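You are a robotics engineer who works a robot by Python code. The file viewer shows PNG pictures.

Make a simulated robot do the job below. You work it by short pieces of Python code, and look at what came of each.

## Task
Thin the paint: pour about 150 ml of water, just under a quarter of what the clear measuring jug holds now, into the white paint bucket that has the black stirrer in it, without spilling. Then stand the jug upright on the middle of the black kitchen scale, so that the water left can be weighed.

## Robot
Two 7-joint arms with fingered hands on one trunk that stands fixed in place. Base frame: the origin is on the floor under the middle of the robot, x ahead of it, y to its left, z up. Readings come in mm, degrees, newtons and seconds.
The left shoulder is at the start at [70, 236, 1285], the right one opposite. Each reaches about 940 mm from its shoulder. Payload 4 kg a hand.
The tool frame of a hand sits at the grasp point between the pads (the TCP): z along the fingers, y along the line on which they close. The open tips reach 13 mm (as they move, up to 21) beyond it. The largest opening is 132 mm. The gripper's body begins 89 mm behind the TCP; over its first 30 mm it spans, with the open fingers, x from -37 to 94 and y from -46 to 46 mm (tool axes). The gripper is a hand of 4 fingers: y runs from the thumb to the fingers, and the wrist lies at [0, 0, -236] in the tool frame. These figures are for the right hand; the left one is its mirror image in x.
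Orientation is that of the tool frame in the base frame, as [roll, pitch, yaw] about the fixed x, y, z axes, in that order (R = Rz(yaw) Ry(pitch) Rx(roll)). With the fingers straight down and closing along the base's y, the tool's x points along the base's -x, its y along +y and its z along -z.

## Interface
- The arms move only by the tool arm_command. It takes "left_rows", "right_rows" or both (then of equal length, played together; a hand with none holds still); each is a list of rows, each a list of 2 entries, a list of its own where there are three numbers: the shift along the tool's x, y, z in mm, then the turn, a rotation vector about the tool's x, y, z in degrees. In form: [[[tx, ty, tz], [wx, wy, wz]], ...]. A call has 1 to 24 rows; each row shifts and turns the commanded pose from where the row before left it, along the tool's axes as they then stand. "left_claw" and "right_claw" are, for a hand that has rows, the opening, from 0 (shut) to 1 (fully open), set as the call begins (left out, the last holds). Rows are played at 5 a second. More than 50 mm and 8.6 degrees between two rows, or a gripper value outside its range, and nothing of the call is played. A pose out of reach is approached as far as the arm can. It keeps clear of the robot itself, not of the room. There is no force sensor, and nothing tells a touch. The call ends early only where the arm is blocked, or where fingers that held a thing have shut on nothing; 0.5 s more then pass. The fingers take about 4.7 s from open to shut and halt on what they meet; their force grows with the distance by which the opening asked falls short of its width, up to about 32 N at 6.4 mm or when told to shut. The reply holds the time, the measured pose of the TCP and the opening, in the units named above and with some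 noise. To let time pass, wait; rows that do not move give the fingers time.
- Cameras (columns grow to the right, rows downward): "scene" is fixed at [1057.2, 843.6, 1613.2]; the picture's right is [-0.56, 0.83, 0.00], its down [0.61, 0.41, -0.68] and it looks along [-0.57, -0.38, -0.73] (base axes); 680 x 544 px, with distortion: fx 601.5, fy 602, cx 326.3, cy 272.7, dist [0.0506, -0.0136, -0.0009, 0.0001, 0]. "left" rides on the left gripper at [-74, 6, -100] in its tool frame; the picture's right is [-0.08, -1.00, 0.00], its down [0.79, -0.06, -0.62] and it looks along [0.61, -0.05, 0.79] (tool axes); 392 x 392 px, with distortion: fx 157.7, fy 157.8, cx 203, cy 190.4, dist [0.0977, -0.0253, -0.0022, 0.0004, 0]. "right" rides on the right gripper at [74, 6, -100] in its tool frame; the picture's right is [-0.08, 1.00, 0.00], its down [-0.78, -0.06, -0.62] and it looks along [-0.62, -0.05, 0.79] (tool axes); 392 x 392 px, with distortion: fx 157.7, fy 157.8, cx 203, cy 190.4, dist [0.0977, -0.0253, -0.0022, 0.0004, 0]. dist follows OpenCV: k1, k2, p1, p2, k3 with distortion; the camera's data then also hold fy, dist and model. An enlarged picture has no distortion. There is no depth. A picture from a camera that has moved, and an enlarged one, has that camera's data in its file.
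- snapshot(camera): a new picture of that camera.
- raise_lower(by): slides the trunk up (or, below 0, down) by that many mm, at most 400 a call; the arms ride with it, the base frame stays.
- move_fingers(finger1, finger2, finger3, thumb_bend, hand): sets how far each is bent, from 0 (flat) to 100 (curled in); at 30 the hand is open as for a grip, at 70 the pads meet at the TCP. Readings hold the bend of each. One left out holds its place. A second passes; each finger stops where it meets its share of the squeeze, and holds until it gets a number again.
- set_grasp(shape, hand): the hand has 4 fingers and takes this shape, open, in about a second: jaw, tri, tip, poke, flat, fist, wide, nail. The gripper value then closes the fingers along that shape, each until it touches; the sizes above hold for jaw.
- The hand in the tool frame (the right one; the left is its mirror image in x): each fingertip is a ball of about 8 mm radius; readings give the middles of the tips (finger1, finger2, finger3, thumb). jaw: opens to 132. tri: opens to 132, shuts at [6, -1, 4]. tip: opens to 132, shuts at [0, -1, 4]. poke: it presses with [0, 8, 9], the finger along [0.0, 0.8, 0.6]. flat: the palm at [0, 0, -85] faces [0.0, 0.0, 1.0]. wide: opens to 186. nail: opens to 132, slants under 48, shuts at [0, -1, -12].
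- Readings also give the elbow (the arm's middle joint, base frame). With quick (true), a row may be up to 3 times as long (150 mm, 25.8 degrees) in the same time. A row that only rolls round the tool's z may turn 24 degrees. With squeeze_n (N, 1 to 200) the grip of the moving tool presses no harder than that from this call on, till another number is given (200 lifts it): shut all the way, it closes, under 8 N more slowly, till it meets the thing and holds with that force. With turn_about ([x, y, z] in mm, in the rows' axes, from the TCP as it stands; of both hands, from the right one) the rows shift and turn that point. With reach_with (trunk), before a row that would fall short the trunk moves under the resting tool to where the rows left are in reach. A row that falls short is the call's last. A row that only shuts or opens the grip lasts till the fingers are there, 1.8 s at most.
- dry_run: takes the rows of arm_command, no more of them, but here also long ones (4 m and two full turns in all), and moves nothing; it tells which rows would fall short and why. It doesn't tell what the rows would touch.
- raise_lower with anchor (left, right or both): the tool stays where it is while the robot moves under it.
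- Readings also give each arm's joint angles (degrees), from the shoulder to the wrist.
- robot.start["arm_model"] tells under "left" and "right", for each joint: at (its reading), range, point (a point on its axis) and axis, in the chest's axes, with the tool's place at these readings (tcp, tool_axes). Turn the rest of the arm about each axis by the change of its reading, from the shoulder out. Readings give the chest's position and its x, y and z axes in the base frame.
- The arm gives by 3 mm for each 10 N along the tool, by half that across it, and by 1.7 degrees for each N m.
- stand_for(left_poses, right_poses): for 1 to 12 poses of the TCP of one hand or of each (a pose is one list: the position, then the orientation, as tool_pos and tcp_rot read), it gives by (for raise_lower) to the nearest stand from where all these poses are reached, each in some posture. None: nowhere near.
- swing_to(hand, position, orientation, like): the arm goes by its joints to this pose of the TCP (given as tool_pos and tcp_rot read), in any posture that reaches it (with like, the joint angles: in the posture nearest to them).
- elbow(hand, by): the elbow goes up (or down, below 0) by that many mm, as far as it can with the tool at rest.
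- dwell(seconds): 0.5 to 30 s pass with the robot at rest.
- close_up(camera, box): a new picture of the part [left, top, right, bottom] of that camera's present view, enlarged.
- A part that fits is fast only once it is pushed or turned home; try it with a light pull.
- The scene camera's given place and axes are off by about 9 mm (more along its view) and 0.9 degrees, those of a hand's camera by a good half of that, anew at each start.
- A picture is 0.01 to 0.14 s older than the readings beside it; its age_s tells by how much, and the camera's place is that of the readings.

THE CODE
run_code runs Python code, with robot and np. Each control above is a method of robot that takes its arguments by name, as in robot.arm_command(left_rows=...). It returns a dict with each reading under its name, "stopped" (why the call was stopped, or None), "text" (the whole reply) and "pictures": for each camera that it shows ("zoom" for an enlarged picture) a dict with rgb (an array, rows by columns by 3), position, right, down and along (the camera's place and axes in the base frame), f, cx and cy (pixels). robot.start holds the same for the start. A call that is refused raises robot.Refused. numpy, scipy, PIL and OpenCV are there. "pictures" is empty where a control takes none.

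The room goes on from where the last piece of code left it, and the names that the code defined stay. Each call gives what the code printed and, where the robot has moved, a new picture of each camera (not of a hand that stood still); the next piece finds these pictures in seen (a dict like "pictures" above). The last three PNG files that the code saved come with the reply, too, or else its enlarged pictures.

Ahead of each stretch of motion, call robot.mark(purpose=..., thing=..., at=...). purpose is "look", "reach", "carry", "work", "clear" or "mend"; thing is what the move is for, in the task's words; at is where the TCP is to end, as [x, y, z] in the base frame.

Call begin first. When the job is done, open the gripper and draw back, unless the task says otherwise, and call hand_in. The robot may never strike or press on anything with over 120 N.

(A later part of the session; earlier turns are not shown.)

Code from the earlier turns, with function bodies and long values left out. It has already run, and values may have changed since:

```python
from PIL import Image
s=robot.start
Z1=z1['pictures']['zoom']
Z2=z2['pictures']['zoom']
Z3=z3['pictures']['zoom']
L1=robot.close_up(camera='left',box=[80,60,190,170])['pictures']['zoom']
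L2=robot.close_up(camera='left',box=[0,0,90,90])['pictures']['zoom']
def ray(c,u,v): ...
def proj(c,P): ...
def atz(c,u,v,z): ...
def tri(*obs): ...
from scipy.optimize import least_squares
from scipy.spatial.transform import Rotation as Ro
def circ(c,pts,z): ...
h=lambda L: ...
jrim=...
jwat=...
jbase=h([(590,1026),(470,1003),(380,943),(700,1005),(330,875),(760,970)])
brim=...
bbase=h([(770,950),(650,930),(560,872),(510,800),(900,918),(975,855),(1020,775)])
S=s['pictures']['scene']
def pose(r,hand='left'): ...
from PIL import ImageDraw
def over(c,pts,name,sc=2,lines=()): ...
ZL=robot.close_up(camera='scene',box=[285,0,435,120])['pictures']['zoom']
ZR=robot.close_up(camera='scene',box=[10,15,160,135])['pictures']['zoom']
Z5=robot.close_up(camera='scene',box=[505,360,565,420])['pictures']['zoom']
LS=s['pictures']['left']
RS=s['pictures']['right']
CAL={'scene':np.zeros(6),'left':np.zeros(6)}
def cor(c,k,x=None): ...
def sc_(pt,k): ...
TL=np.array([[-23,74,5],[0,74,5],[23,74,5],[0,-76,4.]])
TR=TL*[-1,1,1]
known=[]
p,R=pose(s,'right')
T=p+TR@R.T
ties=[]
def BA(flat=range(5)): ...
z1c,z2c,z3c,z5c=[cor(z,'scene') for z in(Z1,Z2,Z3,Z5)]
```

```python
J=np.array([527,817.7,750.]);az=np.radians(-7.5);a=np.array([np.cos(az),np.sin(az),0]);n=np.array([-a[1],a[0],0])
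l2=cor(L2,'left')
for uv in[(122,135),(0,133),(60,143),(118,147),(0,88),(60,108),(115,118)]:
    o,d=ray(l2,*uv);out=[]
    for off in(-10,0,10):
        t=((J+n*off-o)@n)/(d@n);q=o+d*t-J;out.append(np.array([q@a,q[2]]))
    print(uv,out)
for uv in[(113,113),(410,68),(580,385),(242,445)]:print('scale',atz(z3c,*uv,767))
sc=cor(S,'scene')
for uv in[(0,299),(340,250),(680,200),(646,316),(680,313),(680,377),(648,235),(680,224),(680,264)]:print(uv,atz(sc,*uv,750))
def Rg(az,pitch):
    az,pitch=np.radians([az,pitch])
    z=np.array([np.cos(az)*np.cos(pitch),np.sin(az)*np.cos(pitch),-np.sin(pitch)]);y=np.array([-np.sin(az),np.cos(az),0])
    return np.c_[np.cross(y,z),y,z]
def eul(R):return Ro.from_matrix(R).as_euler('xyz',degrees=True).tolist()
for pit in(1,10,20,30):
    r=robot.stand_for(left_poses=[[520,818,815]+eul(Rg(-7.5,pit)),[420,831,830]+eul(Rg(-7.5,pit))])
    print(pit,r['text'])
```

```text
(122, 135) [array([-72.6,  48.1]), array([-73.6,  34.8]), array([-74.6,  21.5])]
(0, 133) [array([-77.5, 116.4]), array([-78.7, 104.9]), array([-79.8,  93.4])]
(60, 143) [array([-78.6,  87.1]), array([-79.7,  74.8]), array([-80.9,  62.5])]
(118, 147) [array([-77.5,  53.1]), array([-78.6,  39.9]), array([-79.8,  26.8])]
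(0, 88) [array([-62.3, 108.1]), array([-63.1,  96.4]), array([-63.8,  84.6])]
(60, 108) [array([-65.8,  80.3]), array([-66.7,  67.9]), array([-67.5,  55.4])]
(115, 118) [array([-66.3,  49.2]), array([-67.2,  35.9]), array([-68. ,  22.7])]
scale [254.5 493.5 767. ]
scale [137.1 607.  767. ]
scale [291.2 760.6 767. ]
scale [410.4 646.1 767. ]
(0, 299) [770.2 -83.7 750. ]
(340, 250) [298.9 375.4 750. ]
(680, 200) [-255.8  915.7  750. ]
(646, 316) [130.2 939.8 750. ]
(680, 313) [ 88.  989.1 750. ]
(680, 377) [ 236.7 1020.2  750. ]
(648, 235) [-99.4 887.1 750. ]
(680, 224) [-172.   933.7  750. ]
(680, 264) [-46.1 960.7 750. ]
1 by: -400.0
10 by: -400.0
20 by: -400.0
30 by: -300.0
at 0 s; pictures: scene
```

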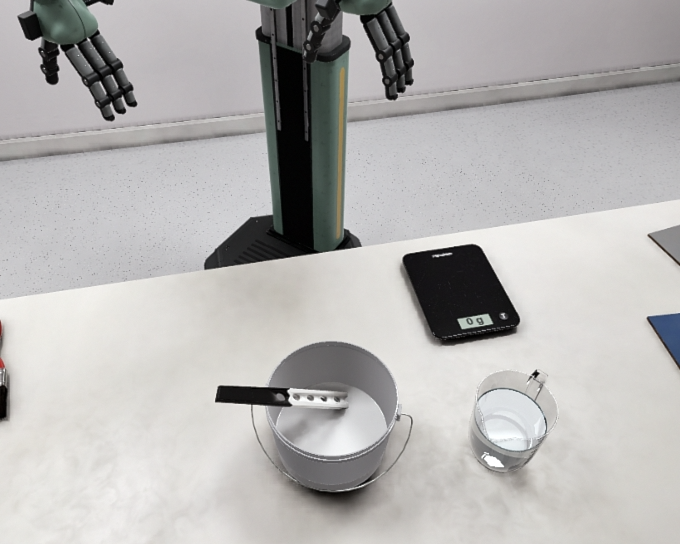

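```python
p,R=pose(s,'left');zl=cor(ZL,'scene');ls=cor(LS,'left')
for nm,a_,b_ in[('pip',(866,511),(197,537)),('dip',(923,735),(249,441)),('t1',(281,262),(948,677)),('t2',(213,425),(928,575))]:
    q,e=tri((zl,*sc_(a_,2)),(ls,*sc_(b_,3)));print(nm,(q-p)@R,np.array(e))
AM=s['arm_model']
def fk(q,hand='left',dz=0):
    m=AM[hand];Rr=np.eye(3);t=np.zeros(3);pts=[];ax=[]
    for i in range(7):
        P=np.array(m['point'][i]);A=np.array(m['axis'][i]);A=A/np.linalg.norm(A)
        pts.append(Rr@P+t);ax.append(Rr@A)
        Ri=Ro.from_rotvec(A*np.radians(q[i]-m['at'][i])).as_matrix()
        t=t+Rr@(P-Ri@P);Rr=Rr@Ri
    C=np.array(s['chest axes']).T;c0=np.array(s['chest position'])+[0,0,dz]
    return C@(Rr@np.array(m['tcp'])+t)+c0, C@Rr@np.array(m['tool_axes']).T, np.array(pts)@C.T+c0, np.array(ax)@C.T
q0=np.array(AM['left']['at']);print(fk(q0)[:3])
rng=np.array(AM['left']['range'])
def ik(p,R,dz,qi,w=1e-3):
    def f(q):
        a,b,_,_=fk(q,dz=dz);return np.r_[a-p,Ro.from_matrix(b@R.T).as_rotvec()*300,(q-qi)*w]
    o=least_squares(f,np.clip(qi,rng[:,0]+.1,rng[:,1]-.1),bounds=(rng[:,0],rng[:,1]),max_nfev=60)
    return o.x,np.linalg.norm(o.fun[:6])
rs=np.random.RandomState(0)
for pit,dz in[(15,-300),(15,-400),(20,-300),(20,-350),(25,-300),(30,-250)]:
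    print('pitch',pit,'dz',dz);so=[]
    for k in range(10):
        q,e=ik(np.array([519,819,815.]),Rg(-7.5,pit),dz,rs.uniform(rng[:,0],rng[:,1]))
        so.append((round(e,1),q,fk(q,dz=dz)[2][3]))
    for x in sorted(so,key=lambda x:x[0])[:5]:print('  ',*x)
```

```text
pip [-32.7  58.9 -48.9] [0.3 0.3]
dip [-31.8  70.5 -17.1] [0.4 0.4]
t1 [-13.8 -56.1 -49. ] [0.5 0.5]
t2 [-12.4 -70.1 -18.1] [0.2 0.2]
(array([ 365.4,  430.4, 1197.5]), array([[-1., -0.,  0.],
       [-0.,  1.,  0.],
       [-0.,  0., -1.]]), array([[  70.2,  161.7, 1285.8],
       [  70.2,  234.9, 1285.8],
       [  62.1,  312.5, 1354.9],
       [  73.7,  491.5, 1522.1],
       [ 334.3,  387.8, 1492.5],
       [ 364.9,  430.1, 1433.9],
       [ 365. ,  430.1, 1378.9]]))
pitch 15 dz -300
   0.0 [  -4.4   91.6  -36.6   45.    39.1   46.3 -153.6] [ 94.4 582.7 974.9]
   0.0 [ 121.4   97.  -134.1   51.9   -5.    50.   169.7] [ 64.4 582.5 956.8]
   0.0 [ 49.2  61.9  99.   12.4 -69.7 -71.8  60.1] [170.3 556.  893.1]
   0.0 [ -33.5   92.   -10.    43.4   42.8   45.5 -150.3] [ 99.3 582.3 974.1]
   0.0 [  70.5   41.8   94.6   52.     4.2 -101.3   -9.6] [293.9 489.9 904.3]
pitch 15 dz -400
   0.0 [  81.9   49.6   67.9   41.3   57.  -103.8  -45.2] [273.  518.3 868.8]
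   0.0 [ -59.5  102.2  -11.    20.8   75.1   31.1 -108.7] [143.6 575.8 893.4]
   0.0 [  -1.7  102.2  -43.5   46.8   46.7   44.3 -139.5] [ 94.3 579.  937.5]
   0.0 [ -45.5  102.6  -21.7   27.7   71.4   32.7 -114.1] [136.2 576.6 909.9]
   0.0 [ 156.8   77.4  146.3   38.5   60.9   38.8 -126.1] [117.  577.8 929.4]
pitch 20 dz -300
   0.0 [ 170.    84.5  145.7   46.8   36.7   45.8 -152.7] [ 98.2 582.4 996.9]
   0.0 [ 85.4  61.2  88.3  16.3  70.4 -75.4 -69.8] [209.9 554.4 975.6]
   0.0 [-40.2  83.9  40.3  48.5 -31.3  46.8 151.2] [ 77.4 582.5 957.3]
   0.0 [  70.3   44.3   81.9   47.4   35.1 -100.3  -32.1] [285.4 499.8 913.4]
   0.0 [ 53.4  59.7  95.5  18.3 -70.  -78.   62.7] [187.5 550.6 895.1]
pitch 20 dz -350
   0.0 [  73.8   41.7   87.4   54.7   -8.3 -103.7    7.7] [299.8 489.4 870.7]
   0.0 [ -57.6  102.3  -13.7   27.    69.8   33.3 -116.2] [142.5 576.  945.8]
   0.0 [  69.2   75.3 -130.1    4.1   74.    47.7 -107.4] [167.  564.9 877.4]
   0.0 [ 58.9  65.3  82.9  13.1 -74.9 -71.8  72.4] [172.3 563.6 878.9]
   0.0 [ 59.9  97.1 -71.5  54.3 -12.5  49.3 171.2] [ 63.2 583.3 951.2]
pitch 25 dz -300
   0.0 [-10.   86.3  15.8  43.5 -45.4  43.4 141.9] [ 97.3 582.2 966.5]
   0.0 [  -7.7   98.8  -36.4   49.2   29.7   46.8 -155.6] [  99.6  581.1 1016.8]
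   0.0 [  19.3   97.1  -50.2   52.6    9.8   48.8 -172. ] [  82.8  582.7 1010.1]
   0.0 [ 61.5  53.   96.3  31.3 -62.6 -92.4  55.9] [230.3 531.2 894.9]
   0.0 [ -53.4  101.5  -13.2   34.6   59.1   38.5 -128.1] [138.2 576.8 998.4]
pitch 30 dz -250
   0.0 [ -10.6   95.2  -26.    49.6   10.4   48.2 -172. ] [ 101.   582.1 1048.3]
   0.0 [ 81.9  60.3  86.4  13.5  66.  -69.5 -64.2] [ 213.7  552.3 1017.4]
   0.0 [ -7.3  88.3  -2.8  45.9 -29.9  46.3 154.2] [  99.6  582.1 1019.7]
   0.0 [ -10.6   95.2  -26.    49.6   10.4   48.2 -172. ] [ 101.   582.1 1048.3]
   0.0 [ -62.7  100.9   -1.9   36.4   50.2   41.8 -136.5] [ 141.6  576.3 1037.5]
at 0 s; pictures: none, as the robot has not moved
```

```python
from scipy.spatial.transform import Slerp
def rows_from(poses,p0,R0):
    rows=[]
    for p,R in poses:
        rows.append([(R0.T@(p-p0)).tolist(),Ro.from_matrix(R0.T@R).as_rotvec(degrees=True).tolist()]);p0,R0=p,R
    return rows
def ease(n):
    t=np.arange(1,n+1)/n;return (1-np.cos(np.pi*t))/2
def line(p0,R0,p1,R1,n):
    w=Ro.from_matrix(R0.T@R1).as_rotvec()
    return [(p0+(p1-p0)*u,R0@Ro.from_rotvec(w*u).as_matrix()) for u in ease(n)]
def sim(poses,q,dz,ev=3):
    for i,(p,R) in enumerate(poses):
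        q,e=ik(p,R,dz,q,w=.05)
        if i%ev==ev-1 or i==len(poses)-1:print(i,p,round(e,1),q,fk(q,dz=dz)[2][3])
    return q
paint=h([(770,408),(680,420),(860,420),(950,478),(1010,560),(1035,630),(520,540),(488,620)])
for z in(780,790,800,810):print(z,circ(z2c,paint,z)[0],atz(z2c,422,230,z),atz(z2c,422,268,z))
print(atz(z2c,220,216,872),atz(z2c,220,263,872))
RG=Rg(-7.5,20);G=np.array([527,817.7,815.])-5*RG[:,2]
PRE=G-125*RG[:,2];print(G,PRE)
cp,cR=pose(s,'left')
P1=line(cp,cR,PRE+[0,0,280],RG,16)
q=sim(P1,q0,0)
q=sim(line(PRE,RG,G,RG,6),q,-280)
q=sim(line(G,RG,np.array([520,680,900.]),Rg(-15,20),6),q,-280)
q=sim(line(np.array([520,680,900.]),Rg(-15,20),np.array([545,660,940.]),Rg(-15,60),6),q,-280)
q=sim(line(np.array([520,680,900.]),Rg(-15,20),np.array([270,625,832.]),Rg(15,20),6),q,-280)
print(robot.dry_run(left_rows=rows_from(P1,cp,cR))['text'])
```

```text
780 [663.6 594.5  84.5] [595.  581.5 780. ] [618.7 596.5 780. ]
790 [668.3 597.5  83.5] [600.5 584.6 790. ] [623.9 599.5 790. ]
800 [673.  600.5  82.5] [606.  587.8 800. ] [629.2 602.4 800. ]
810 [677.7 603.5  81.5] [611.6 590.9 810. ] [634.4 605.4 810. ]
[703.5 508.  872. ] [728.2 527.1 872. ]
[522.3 818.3 816.7] [405.9 833.6 859.5]
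2 [ 370.8  466.2 1190.3] 0.0 [  14.5  127.6   -2.7  119.8  -75.4   36.  -149.8] [  47.8  511.  1497.8]
5 [ 379.4  556.2 1177.9] 0.0 [  38.4  124.8  -31.   115.5  -65.1   27.1 -165.1] [ -23.9  529.3 1447.4]
8 [ 390.5  672.2 1161.8] 0.0 [  36.9  132.6  -61.4  103.5  -17.8   33.7 -172. ] [ -46.9  509.1 1466.8]
11 [ 400.3  774.9 1147.6] 0.0 [  44.8  119.9  -80.2   80.5    9.4   44.1 -172. ] [ -29.4  551.3 1393.6]
14 [ 405.5  829.8 1140. ] 0.0 [  62.5  108.9  -94.6   61.    18.5   53.9 -170.4] [  -5.   573.6 1321.9]
15 [ 405.9  833.6 1139.5] 0.0 [  64.6  108.1  -96.3   59.2   19.2   54.8 -170.1] [  -2.   574.8 1316.2]
2 [464.1 826.  838.1] 0.0 [  62.9  101.1  -93.9   56.2   17.    50.9 -171.4] [  36.9  581.8 1020.4]
5 [522.3 818.3 816.7] 0.0 [  54.9   92.8  -85.1   50.3   15.3   48.7 -172. ] [ 83.  583.5 999.9]
2 [521.2 749.2 858.4] 0.0 [  42.3  104.2  -72.3   71.5   14.3   41.1 -172. ] [  39.4  579.1 1053.6]
5 [520. 680. 900.] 0.0 [  40.9  112.3  -67.6   86.8   11.7   36.5 -172. ] [  10.2  567.2 1093.1]
2 [532.5 670.  920. ] 0.0 [  13.3  120.6  -38.3   84.4   -7.8   40.8 -169.4] [  57.2  543.8 1167.4]
5 [545. 660. 940.] 0.0 [ -11.2  134.   -24.    74.8  -14.7   53.  -163.1] [ 143.3  493.9 1227.7]
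2 [395.  652.5 866. ] 0.0 [  29.4  131.9  -88.5  113.1   40.9   13.7 -167.1] [ -31.4  514.5 1187.9]
5 [270. 625. 832.] 9.7 [  -2.2  131.4 -107.4  127.3   84.    -1.7 -172. ] [  68.6  515.2 1213.4]
every row is in reach
left fingertips at the last pose, as now bent (base frame): [[428.0, 905.0, 1162.0], [420.0, 906.0, 1141.0], [412.0, 907.0, 1119.0], [400.0, 757.0, 1140.0]]
at 0 s; pictures: scene
```

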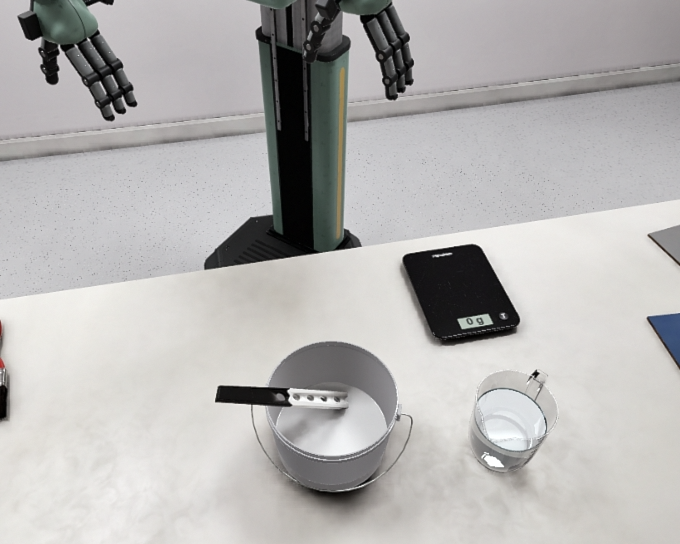

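```python
up=np.array([0,0,280.])
for paz,saz in[(-15,15),(-25,0),(-25,-15),(-30,40)]:
    seq=[(PRE,RG),(G,RG),(G+[0,0,50],RG),(np.array([520,690,880.]),Rg(paz,20)),(np.array([545,680,940.]),Rg(paz,68)),(np.array([520,690,880.]),Rg(paz,20)),(np.array([270,627,880.]),Rg(saz,20)),(np.array([270,627,832.]),Rg(saz,20)),(np.array([270,627,832.])-120*Rg(saz,20)[:,2],Rg(saz,20))]
    print(paz,saz,robot.dry_run(left_rows=rows_from([(p+up,R) for p,R in seq],cp,cR))['text'])
```

```text
-15 15 left hand would fall short: row 8, 9 (row 8: joint 5, 7 at its end (1 is at the shoulder); short by 21.0 mm and 0.0 degrees; another posture of the arm reaches the last pose; with reach_with the robot looks for a place from which the rows are in reach)
left fingertips at the last pose, as now bent (base frame): [[154.0, 672.0, 1174.0], [146.0, 670.0, 1152.0], [139.0, 668.0, 1131.0], [184.0, 525.0, 1152.0]]
-25 0 every row is in reach
left fingertips at the last pose, as now bent (base frame): [[170.0, 700.0, 1174.0], [162.0, 701.0, 1152.0], [154.0, 701.0, 1131.0], [161.0, 551.0, 1152.0]]
-25 -15 every row is in reach
left fingertips at the last pose, as now bent (base frame): [[192.0, 724.0, 1174.0], [185.0, 726.0, 1153.0], [177.0, 728.0, 1131.0], [145.0, 581.0, 1152.0]]
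-30 40 left hand would fall short: row 7, 8, 9 (row 7: joint 4, 5 at its end (1 is at the shoulder); short by 18.0 mm and 5.0 degrees; the last pose is in reach with the trunk moved by -300.0 mm; with reach_with the robot looks for a place from which the rows are in reach)
left fingertips at the last pose, as now bent (base frame): [[145.0, 619.0, 1174.0], [140.0, 614.0, 1152.0], [134.0, 609.0, 1130.0], [235.0, 498.0, 1152.0]]
at 0 s; pictures: scene
```

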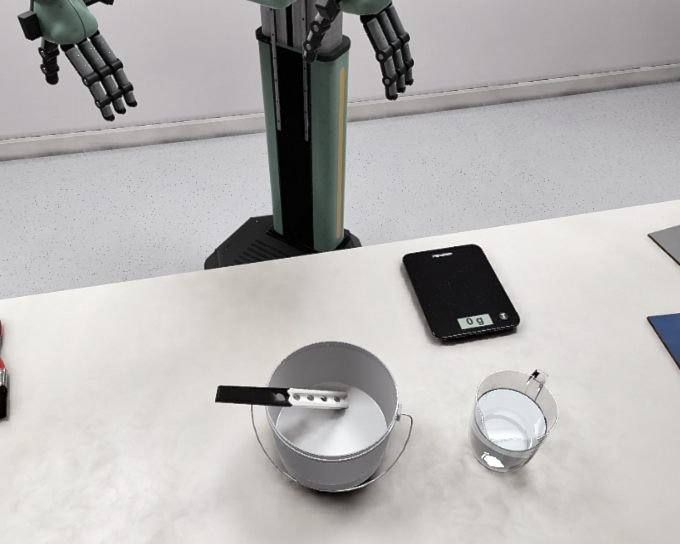

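```python
def show(r):
    print(r['stopped'],r['time_s'],*[f"{k}={r['left_'+k]}" for k in('tool_pos','tcp_rot','finger_gap','bend','fingertips','joint angles','elbow')],r['chest position'],r['right_tool_pos'],sep='\n')
def go(poses,**kw):
    global cp,cR,r
    r=robot.arm_command(left_rows=rows_from(poses,cp,cR),**kw)
    cp,cR=poses[-1]
    p,R=pose(r);show(r);print('err',p-cp,Ro.from_matrix(R@cR.T).as_rotvec(degrees=True))
    return r
robot.mark(purpose='reach',thing='clear measuring jug',at=P1[-1][0].tolist())
r1=go(P1)
```

```text
None
4.4
tool_pos=[406.7, 833.7, 1140.7]
tcp_rot=[179.3, 70.0, 172.0]
finger_gap=131.8
bend=[30.0, 30.0, 30.0, 30.0]
fingertips=[[-22.5, 73.5, 4.6], [-0.1, 74.0, 5.9], [23.9, 73.7, 4.6], [0.0, -76.0, 3.7]]
joint angles=[51.9, 107.8, -94.2, 58.2, 36.3, 51.6, -157.1]
elbow=[8.2, 575.1, 1334.5]
[3.3, 3.6, 1284.5]
[556.5, 62.4, 1130.2]
err [0.8 0.1 1.2] [ 0.2 -0.   0.2]
at 4 s; pictures: scene, left
```

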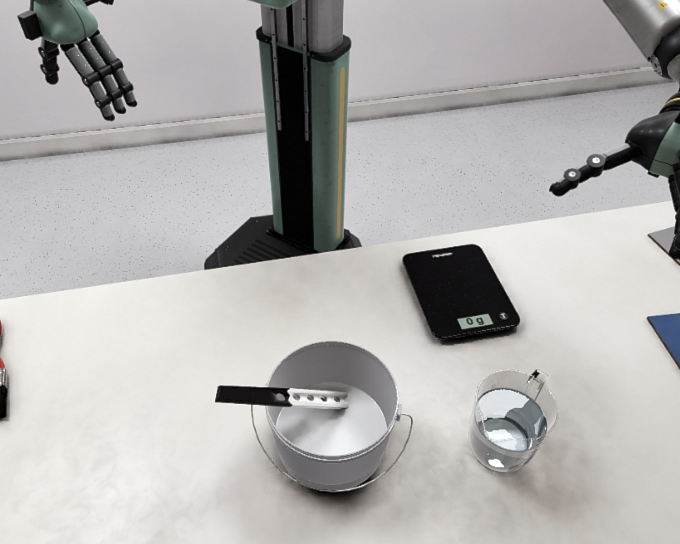

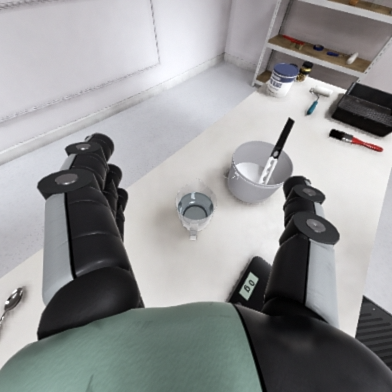

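```python
def cu(cam,box):return robot.close_up(camera=cam,box=box)['pictures']['zoom']
A1=cu('left',[163,178,229,244]);A2=cu('left',[215,112,310,207]);A3=cu('left',[215,250,281,316]);A4=cu('scene',[530,120,640,220])
def mosaic(L,name,k=3):
    ims=[Image.fromarray(c['rgb']).resize((c['rgb'].shape[1]*k,c['rgb'].shape[0]*k),Image.LANCZOS) for c in L]
    W=Image.new('RGB',(sum(i.width for i in ims),max(i.height for i in ims)));x=0
    for i in ims:W.paste(i,(x,0));x+=i.width
    W.save(name)
def ring(c,r,R=np.eye(3),n=73):
    t=np.linspace(0,2*np.pi,n);return np.array(c)+np.c_[r*np.cos(t),r*np.sin(t),0*t]@R.T
over(cor(A1,'left'),list(ring([527,817.8,872],56,n=25))+[[601.6,808.8,872]],'a.png',3)
over(cor(A2,'left'),list(ring([664,596,877],94.7,n=25)),'b.png',3)
mosaic([A3,A4],'c.png',2)
p,R=pose(r1);print(proj(cor(A4,'scene'),p+np.array([[0,-76,4],[-13.8,-56.1,-49],[-12.4,-70.1,-18.1]])@R.T)*2+[784,0])
```

```text
[[1186.7  792.7]
 [1606.4  462.2]
 [1348.2  612.4]]
at 4 s; pictures: a.png, b.png
```

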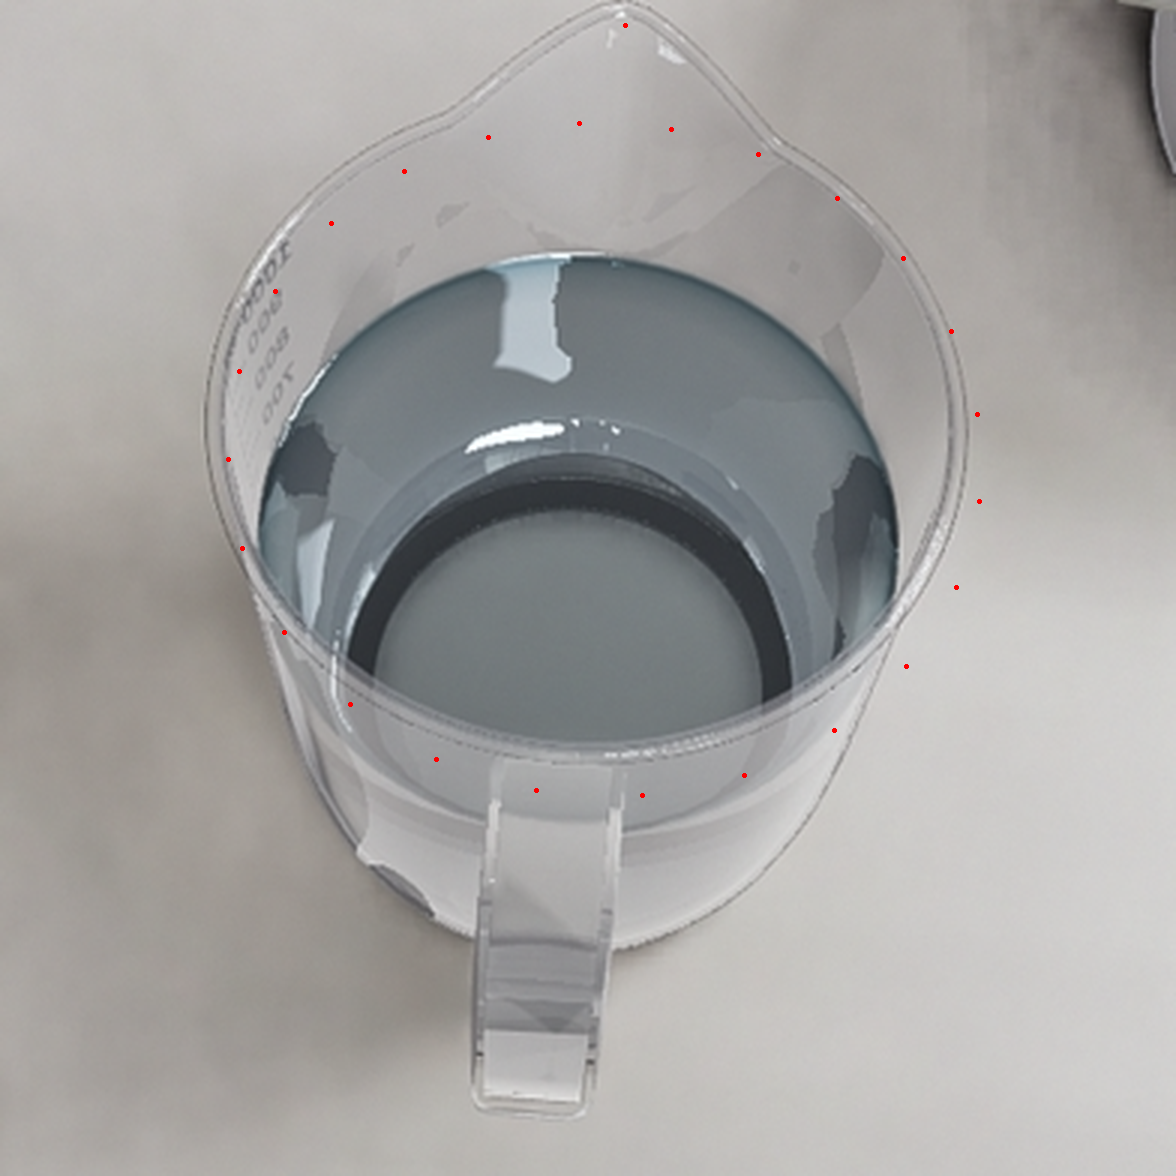

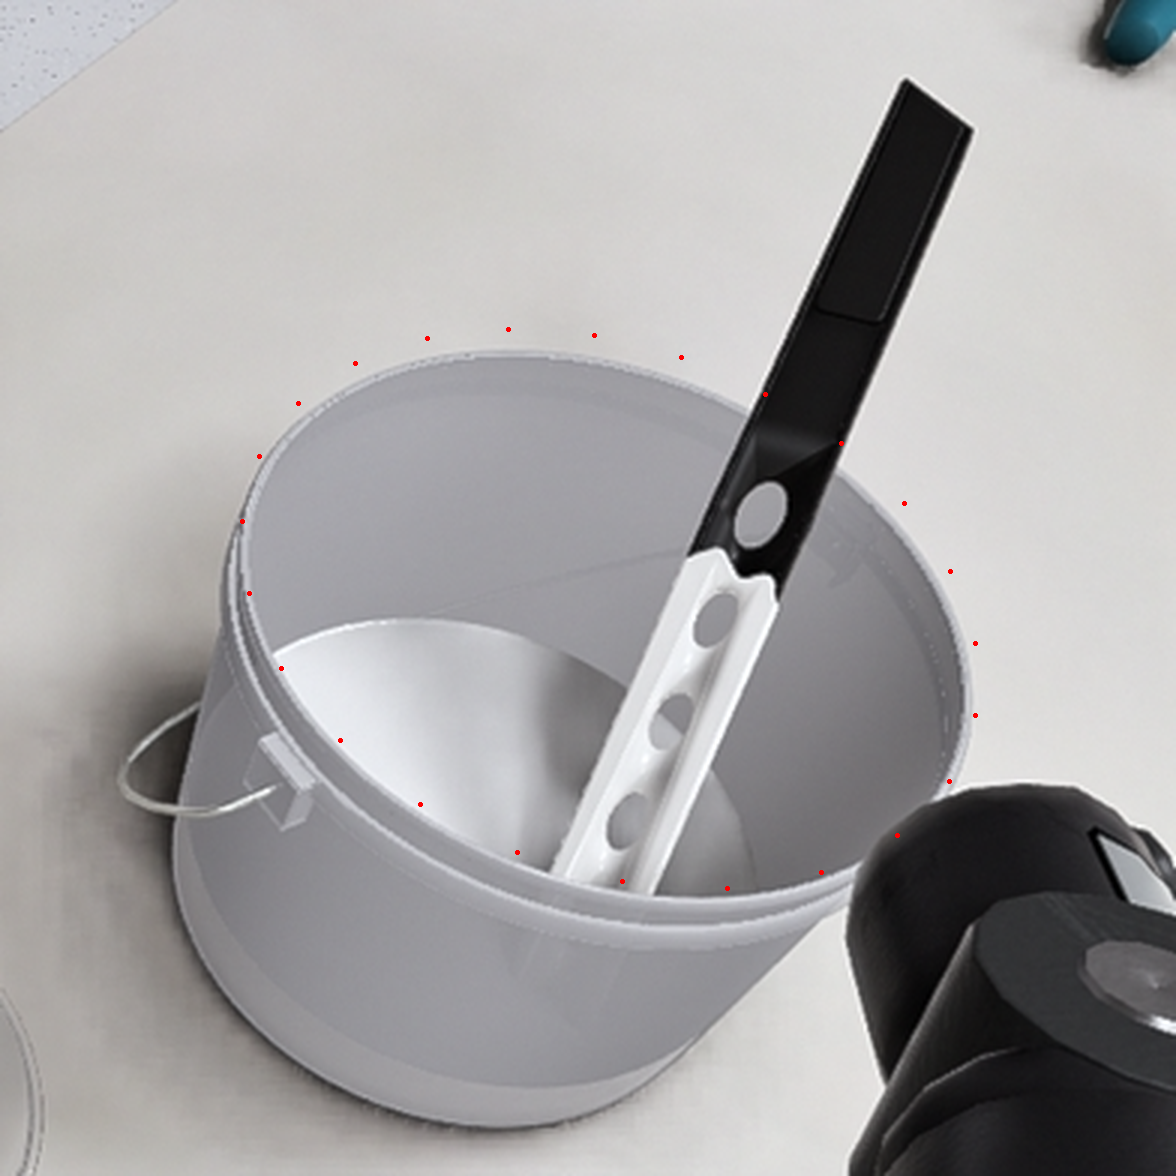

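View /workdir/runs/start0/c.png

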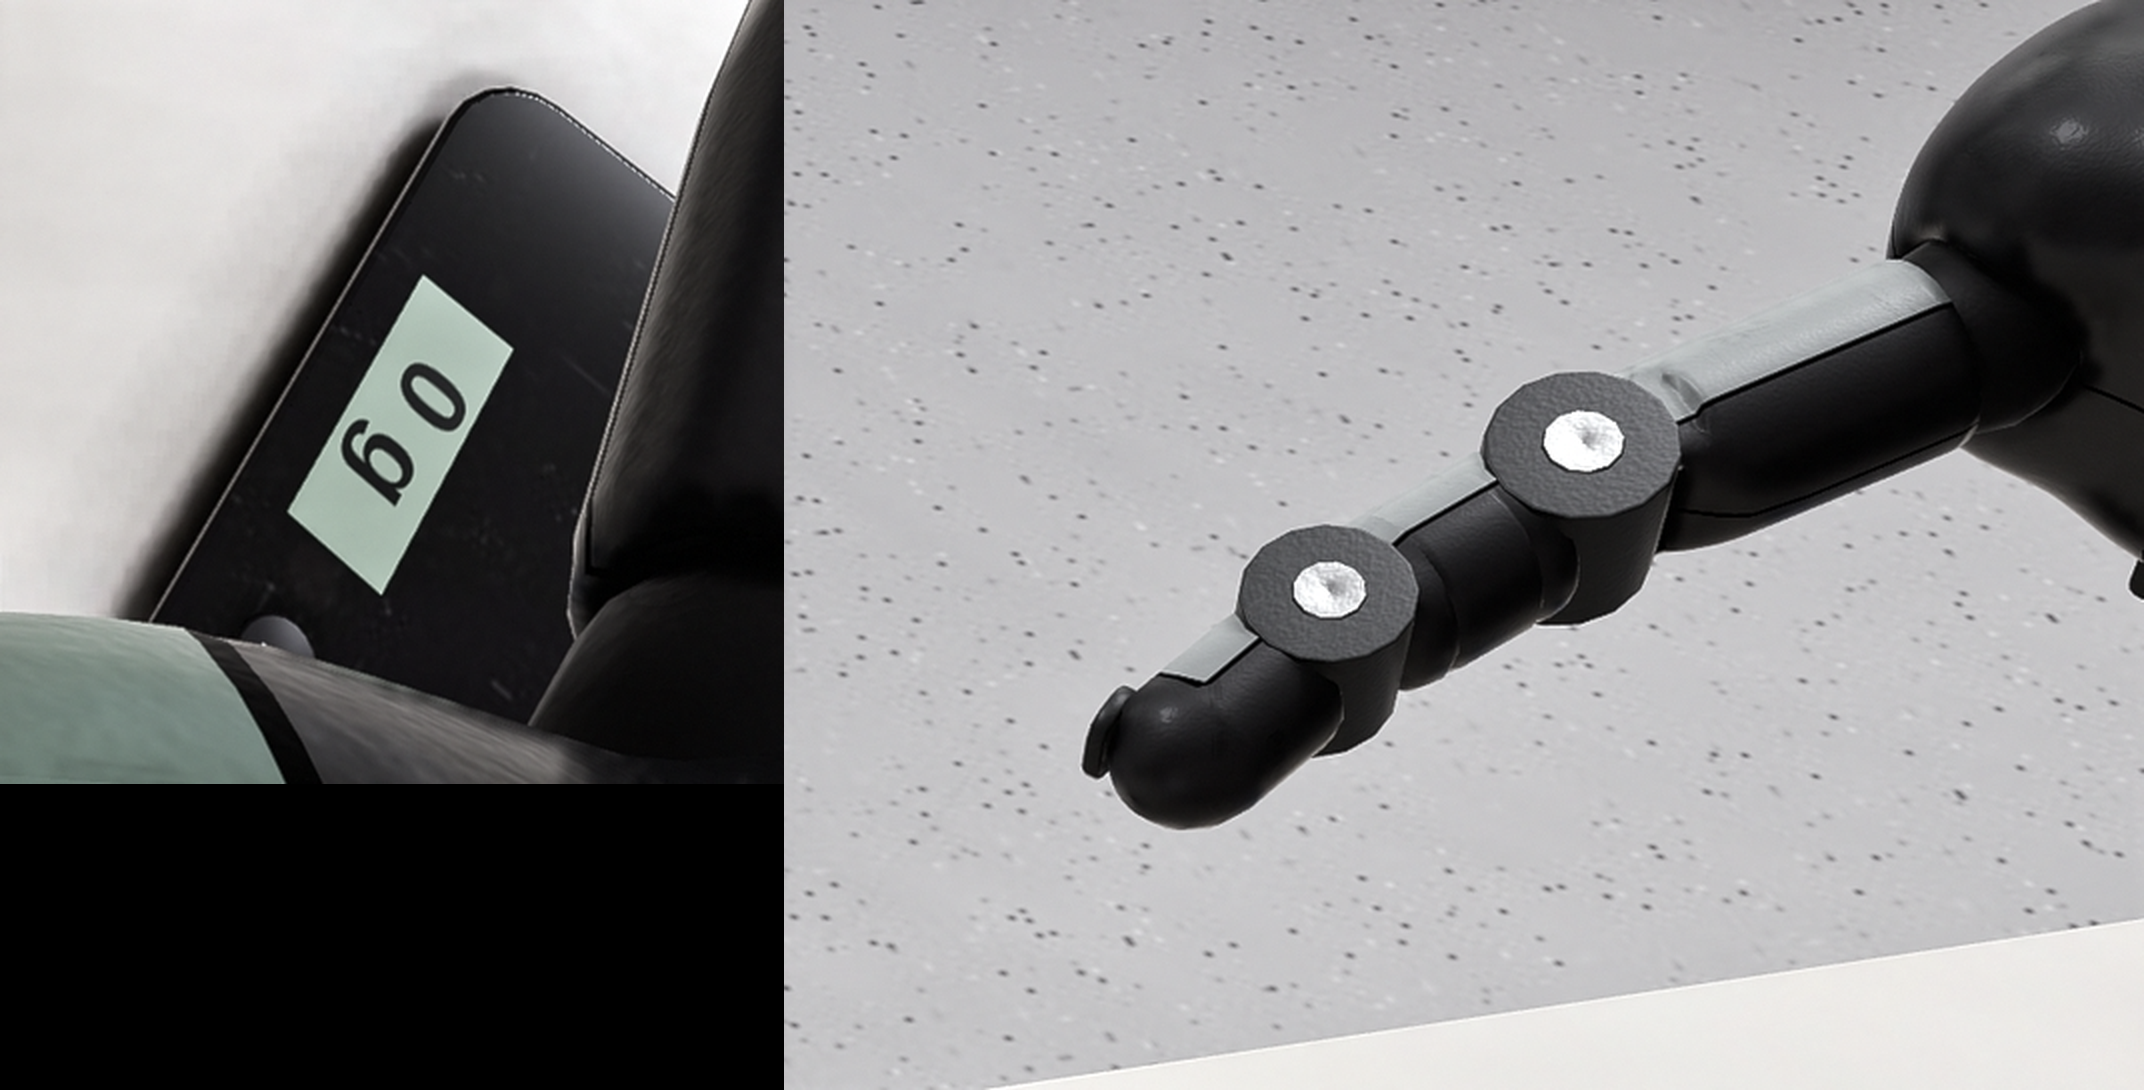

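```python
for i,uv in enumerate([(514,349),(383,595),(287,512),(423,275)]):ties[i].append(('left',A3,sc_(uv,2),2.5))
for a_,b_ in[((905,79),(181,510)),((973,130),(197,427)),((761,515),(510,482))]:ties.append([('left',A2,sc_(a_,3),2),('scene',Z2,sc_(b_,2),2)])
for a_,b_ in[((447,120),(680,740)),((776,150),(408,545)),((625,8),(470,757))]:ties.append([('left',A1,sc_(a_,3),2.5),('scene',Z1,sc_(b_,2),2.5)])
p,R=pose(r1);known.append(('scene',A4,p+R@[0,-76,4],sc_((1186-784,752),2),4))
BA()
z1c,z2c,z3c,z5c=[cor(z,'scene') for z in(Z1,Z2,Z3,Z5)];a1=cor(A1,'left');a2=cor(A2,'left')
h3=lambda L:[sc_(p,3) for p in L]
jrimA=h3([(380,146),(290,218),(230,320),(212,430),(235,550),(310,660),(430,732),(560,755),(700,741),(820,686),(910,590),(956,470),(947,340),(900,245),(830,180)])
jwatA=h3([(570,252),(450,275),(350,340),(280,440),(258,530),(700,275),(810,355),(880,460),(899,550)])
brimA=h3([(500,350),(380,372),(280,445),(240,540),(265,660),(350,775),(480,862),(620,903),(760,900),(955,770),(970,690),(930,570),(850,475),(740,400),(620,360)])
def circ2(obs):
    def f(x):return np.concatenate([[np.linalg.norm(atz(c,u,v,x[2])[:2]-x[:2])-x[3] for u,v in pts] for c,pts in obs])
    c0,_=circ(*obs[0],850);o=least_squares(f,[c0[0],c0[1],850,c0[2]]);return o.x,np.abs(o.fun).max()
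print('rim',circ2([(z1c,jrim),(a1,jrimA)]));print('wat',circ2([(z1c,jwat),(a1,jwatA)]));print('brim',circ2([(z2c,brim),(a2,brimA)]))
for z in(745,750,755):print(z,circ(z1c,jbase,z),circ(z2c,bbase,z))
print(tri((z5c,362,85),(a1,*sc_((596,1060),3))),tri((z5c,459,140),(a1,*sc_((474,1055),3))))
for z in(850,860,870):print(atz(a1,*sc_((530,1114),3),z))
```

```text
{'scene': array([-5.83,  0.81, -9.46,  0.6 ,  0.66,  0.3 ]), 'left': array([-0.19,  2.71, -2.83, -0.1 ,  0.26, -0.19])} 13.041067966648233 [2.69 3.19 1.61 0.21 0.15 0.1  0.95 0.98 0.58 0.27 0.15 0.18 2.17 1.01
 2.8 ]
[[344.09 660.42 760.42]
 [300.78 703.   760.35]
 [318.28 719.86 760.35]
 [360.92 677.53 760.4 ]
 [206.39 564.68 760.38]
 [792.49 492.29 933.02]
 [770.93 479.83 932.93]
 [703.33 529.23 859.72]
 [585.32 836.73 871.39]
 [576.58 785.49 871.7 ]
 [606.35 808.66 870.53]]
[-1.17  0.16 -1.05  1.01  1.11  0.51 -0.06  0.9  -0.57 -0.28  0.74 -0.53
 -0.12 -0.99 -0.11 -1.25 -0.26 -0.63 -0.46 -1.14  0.07  0.5  -0.42  0.15
 -0.39  0.02 -0.    0.27  0.31  0.67  0.32  0.39  0.33  0.09 -0.2  -0.1
 -0.43  2.05 -0.03  0.61 -0.06  0.79  0.33 -0.43 -0.26 -0.31 -0.31 -0.56
 -0.12  0.51  0.39 -0.13  0.15 -0.26  0.33 -0.14  0.91  0.1   0.82 -0.33
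  0.44 -0.37 -0.34  0.14 -0.4   0.39 -0.4   0.04 -0.15 -0.25  0.44 -0.04
  0.17  0.29  0.14 -0.01  0.06  0.09  0.41 -0.02  0.23  0.12 -0.07  0.
 -0.04 -0.03 -1.39  0.07 -0.74 -0.44  0.1  -0.08 -0.07  0.05 -0.01]
rim (array([532.7, 819.1, 872.2,  56. ]), np.float64(1.0405485374189496))
wat (array([532. , 818.9, 830.4,  51.9]), np.float64(0.9559149205156388))
brim (array([664.3, 592.9, 870.3,  95.6]), np.float64(2.530926446762521))
745 (array([527.1, 818.2,  47.8]), np.float64(0.5749615339791276)) (array([665.7, 592.8,  86.6]), np.float64(0.41922692864665123))
750 (array([530.2, 818.4,  47.5]), np.float64(0.5716743858267392)) (array([668. , 594.2,  86.1]), np.float64(0.41683013726522233))
755 (array([533.3, 818.5,  47.2]), np.float64(0.5683872344329117)) (array([670.2, 595.6,  85.6]), np.float64(0.41443334812869637))
(array([441.5, 823.4, 848.5]), [np.float64(0.8327398576168872), np.float64(0.8327398576167142)]) (array([443.5, 840.6, 848.9]), [np.float64(0.6083307459909134), np.float64(0.6083307459905438)])
[434.5 834.  850. ]
[432.1 834.4 860. ]
[429.6 834.8 870. ]
at 4 s; pictures: none, as the robot has not moved
```

```python
robot.mark(purpose='reach',thing='clear measuring jug',at=PRE.tolist())
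r2=r=robot.raise_lower(by=-280);show(r);cp=cp-up
```

```text
None
8.1
tool_pos=[405.2, 832.4, 862.1]
tcp_rot=[179.4, 70.0, 172.0]
finger_gap=131.8
bend=[30.0, 30.0, 30.0, 30.0]
fingertips=[[-22.5, 73.5, 4.6], [-0.1, 74.0, 5.9], [23.9, 73.7, 4.6], [0.0, -76.0, 3.7]]
joint angles=[50.5, 107.5, -94.0, 57.5, 38.4, 51.4, -155.4]
elbow=[13.8, 575.7, 1049.3]
[2.3, 2.9, 1005.0]
[557.3, 61.9, 851.6]
at 8 s; pictures: scene, right, left
```

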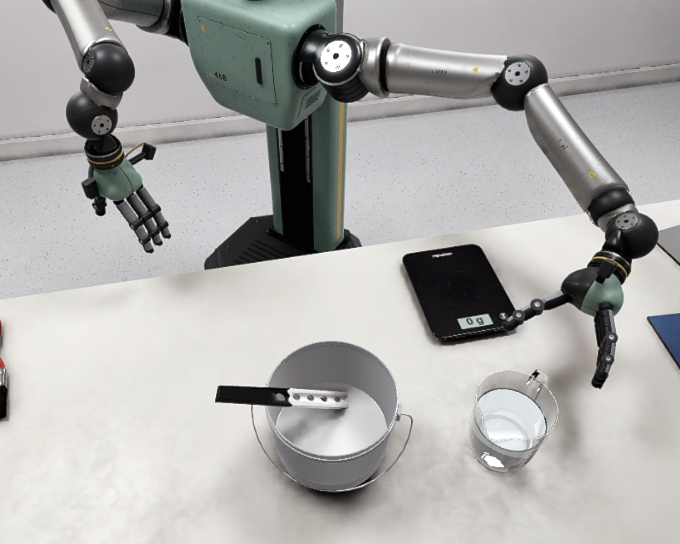

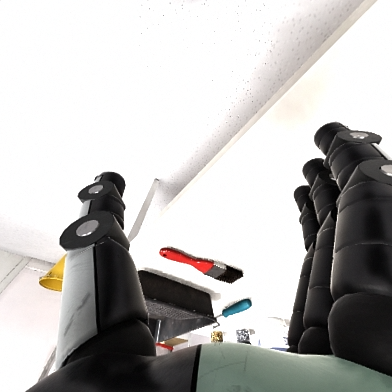

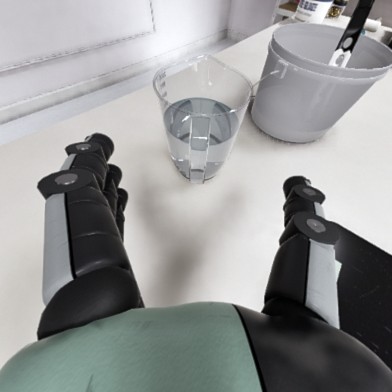

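```python
B1=cu('left',[133,48,273,188]);B2=cu('left',[240,0,392,152]);B3=cu('scene',[490,280,640,400])
over(cor(B1,'left'),list(ring([532.7,819.1,872.2],56,n=25))+[[606.4,808.7,870.5]]+list(ring([532,818.9,830.4],51.9,n=25))+list(ring([532,818.9,750],47.5,n=25)),'a.png',3)
over(cor(B2,'left'),list(ring([664.3,592.9,870.3],95.6,n=25))+list(ring([665.7,592.8,745],86.6,n=25))+[[703.33,529.23,859.72]],'b.png',3)
p,R=pose(r2);over(cor(B3,'scene'),p+np.r_[TL,[[-13.8,-56.1,-49],[-12.4,-70.1,-18.1],[-32.7,58.9,-48.9],[-31.8,70.5,-17.1]]]@R.T,'c.png',2)
```

```text
at 8 s; pictures: a.png, b.png, c.png
```

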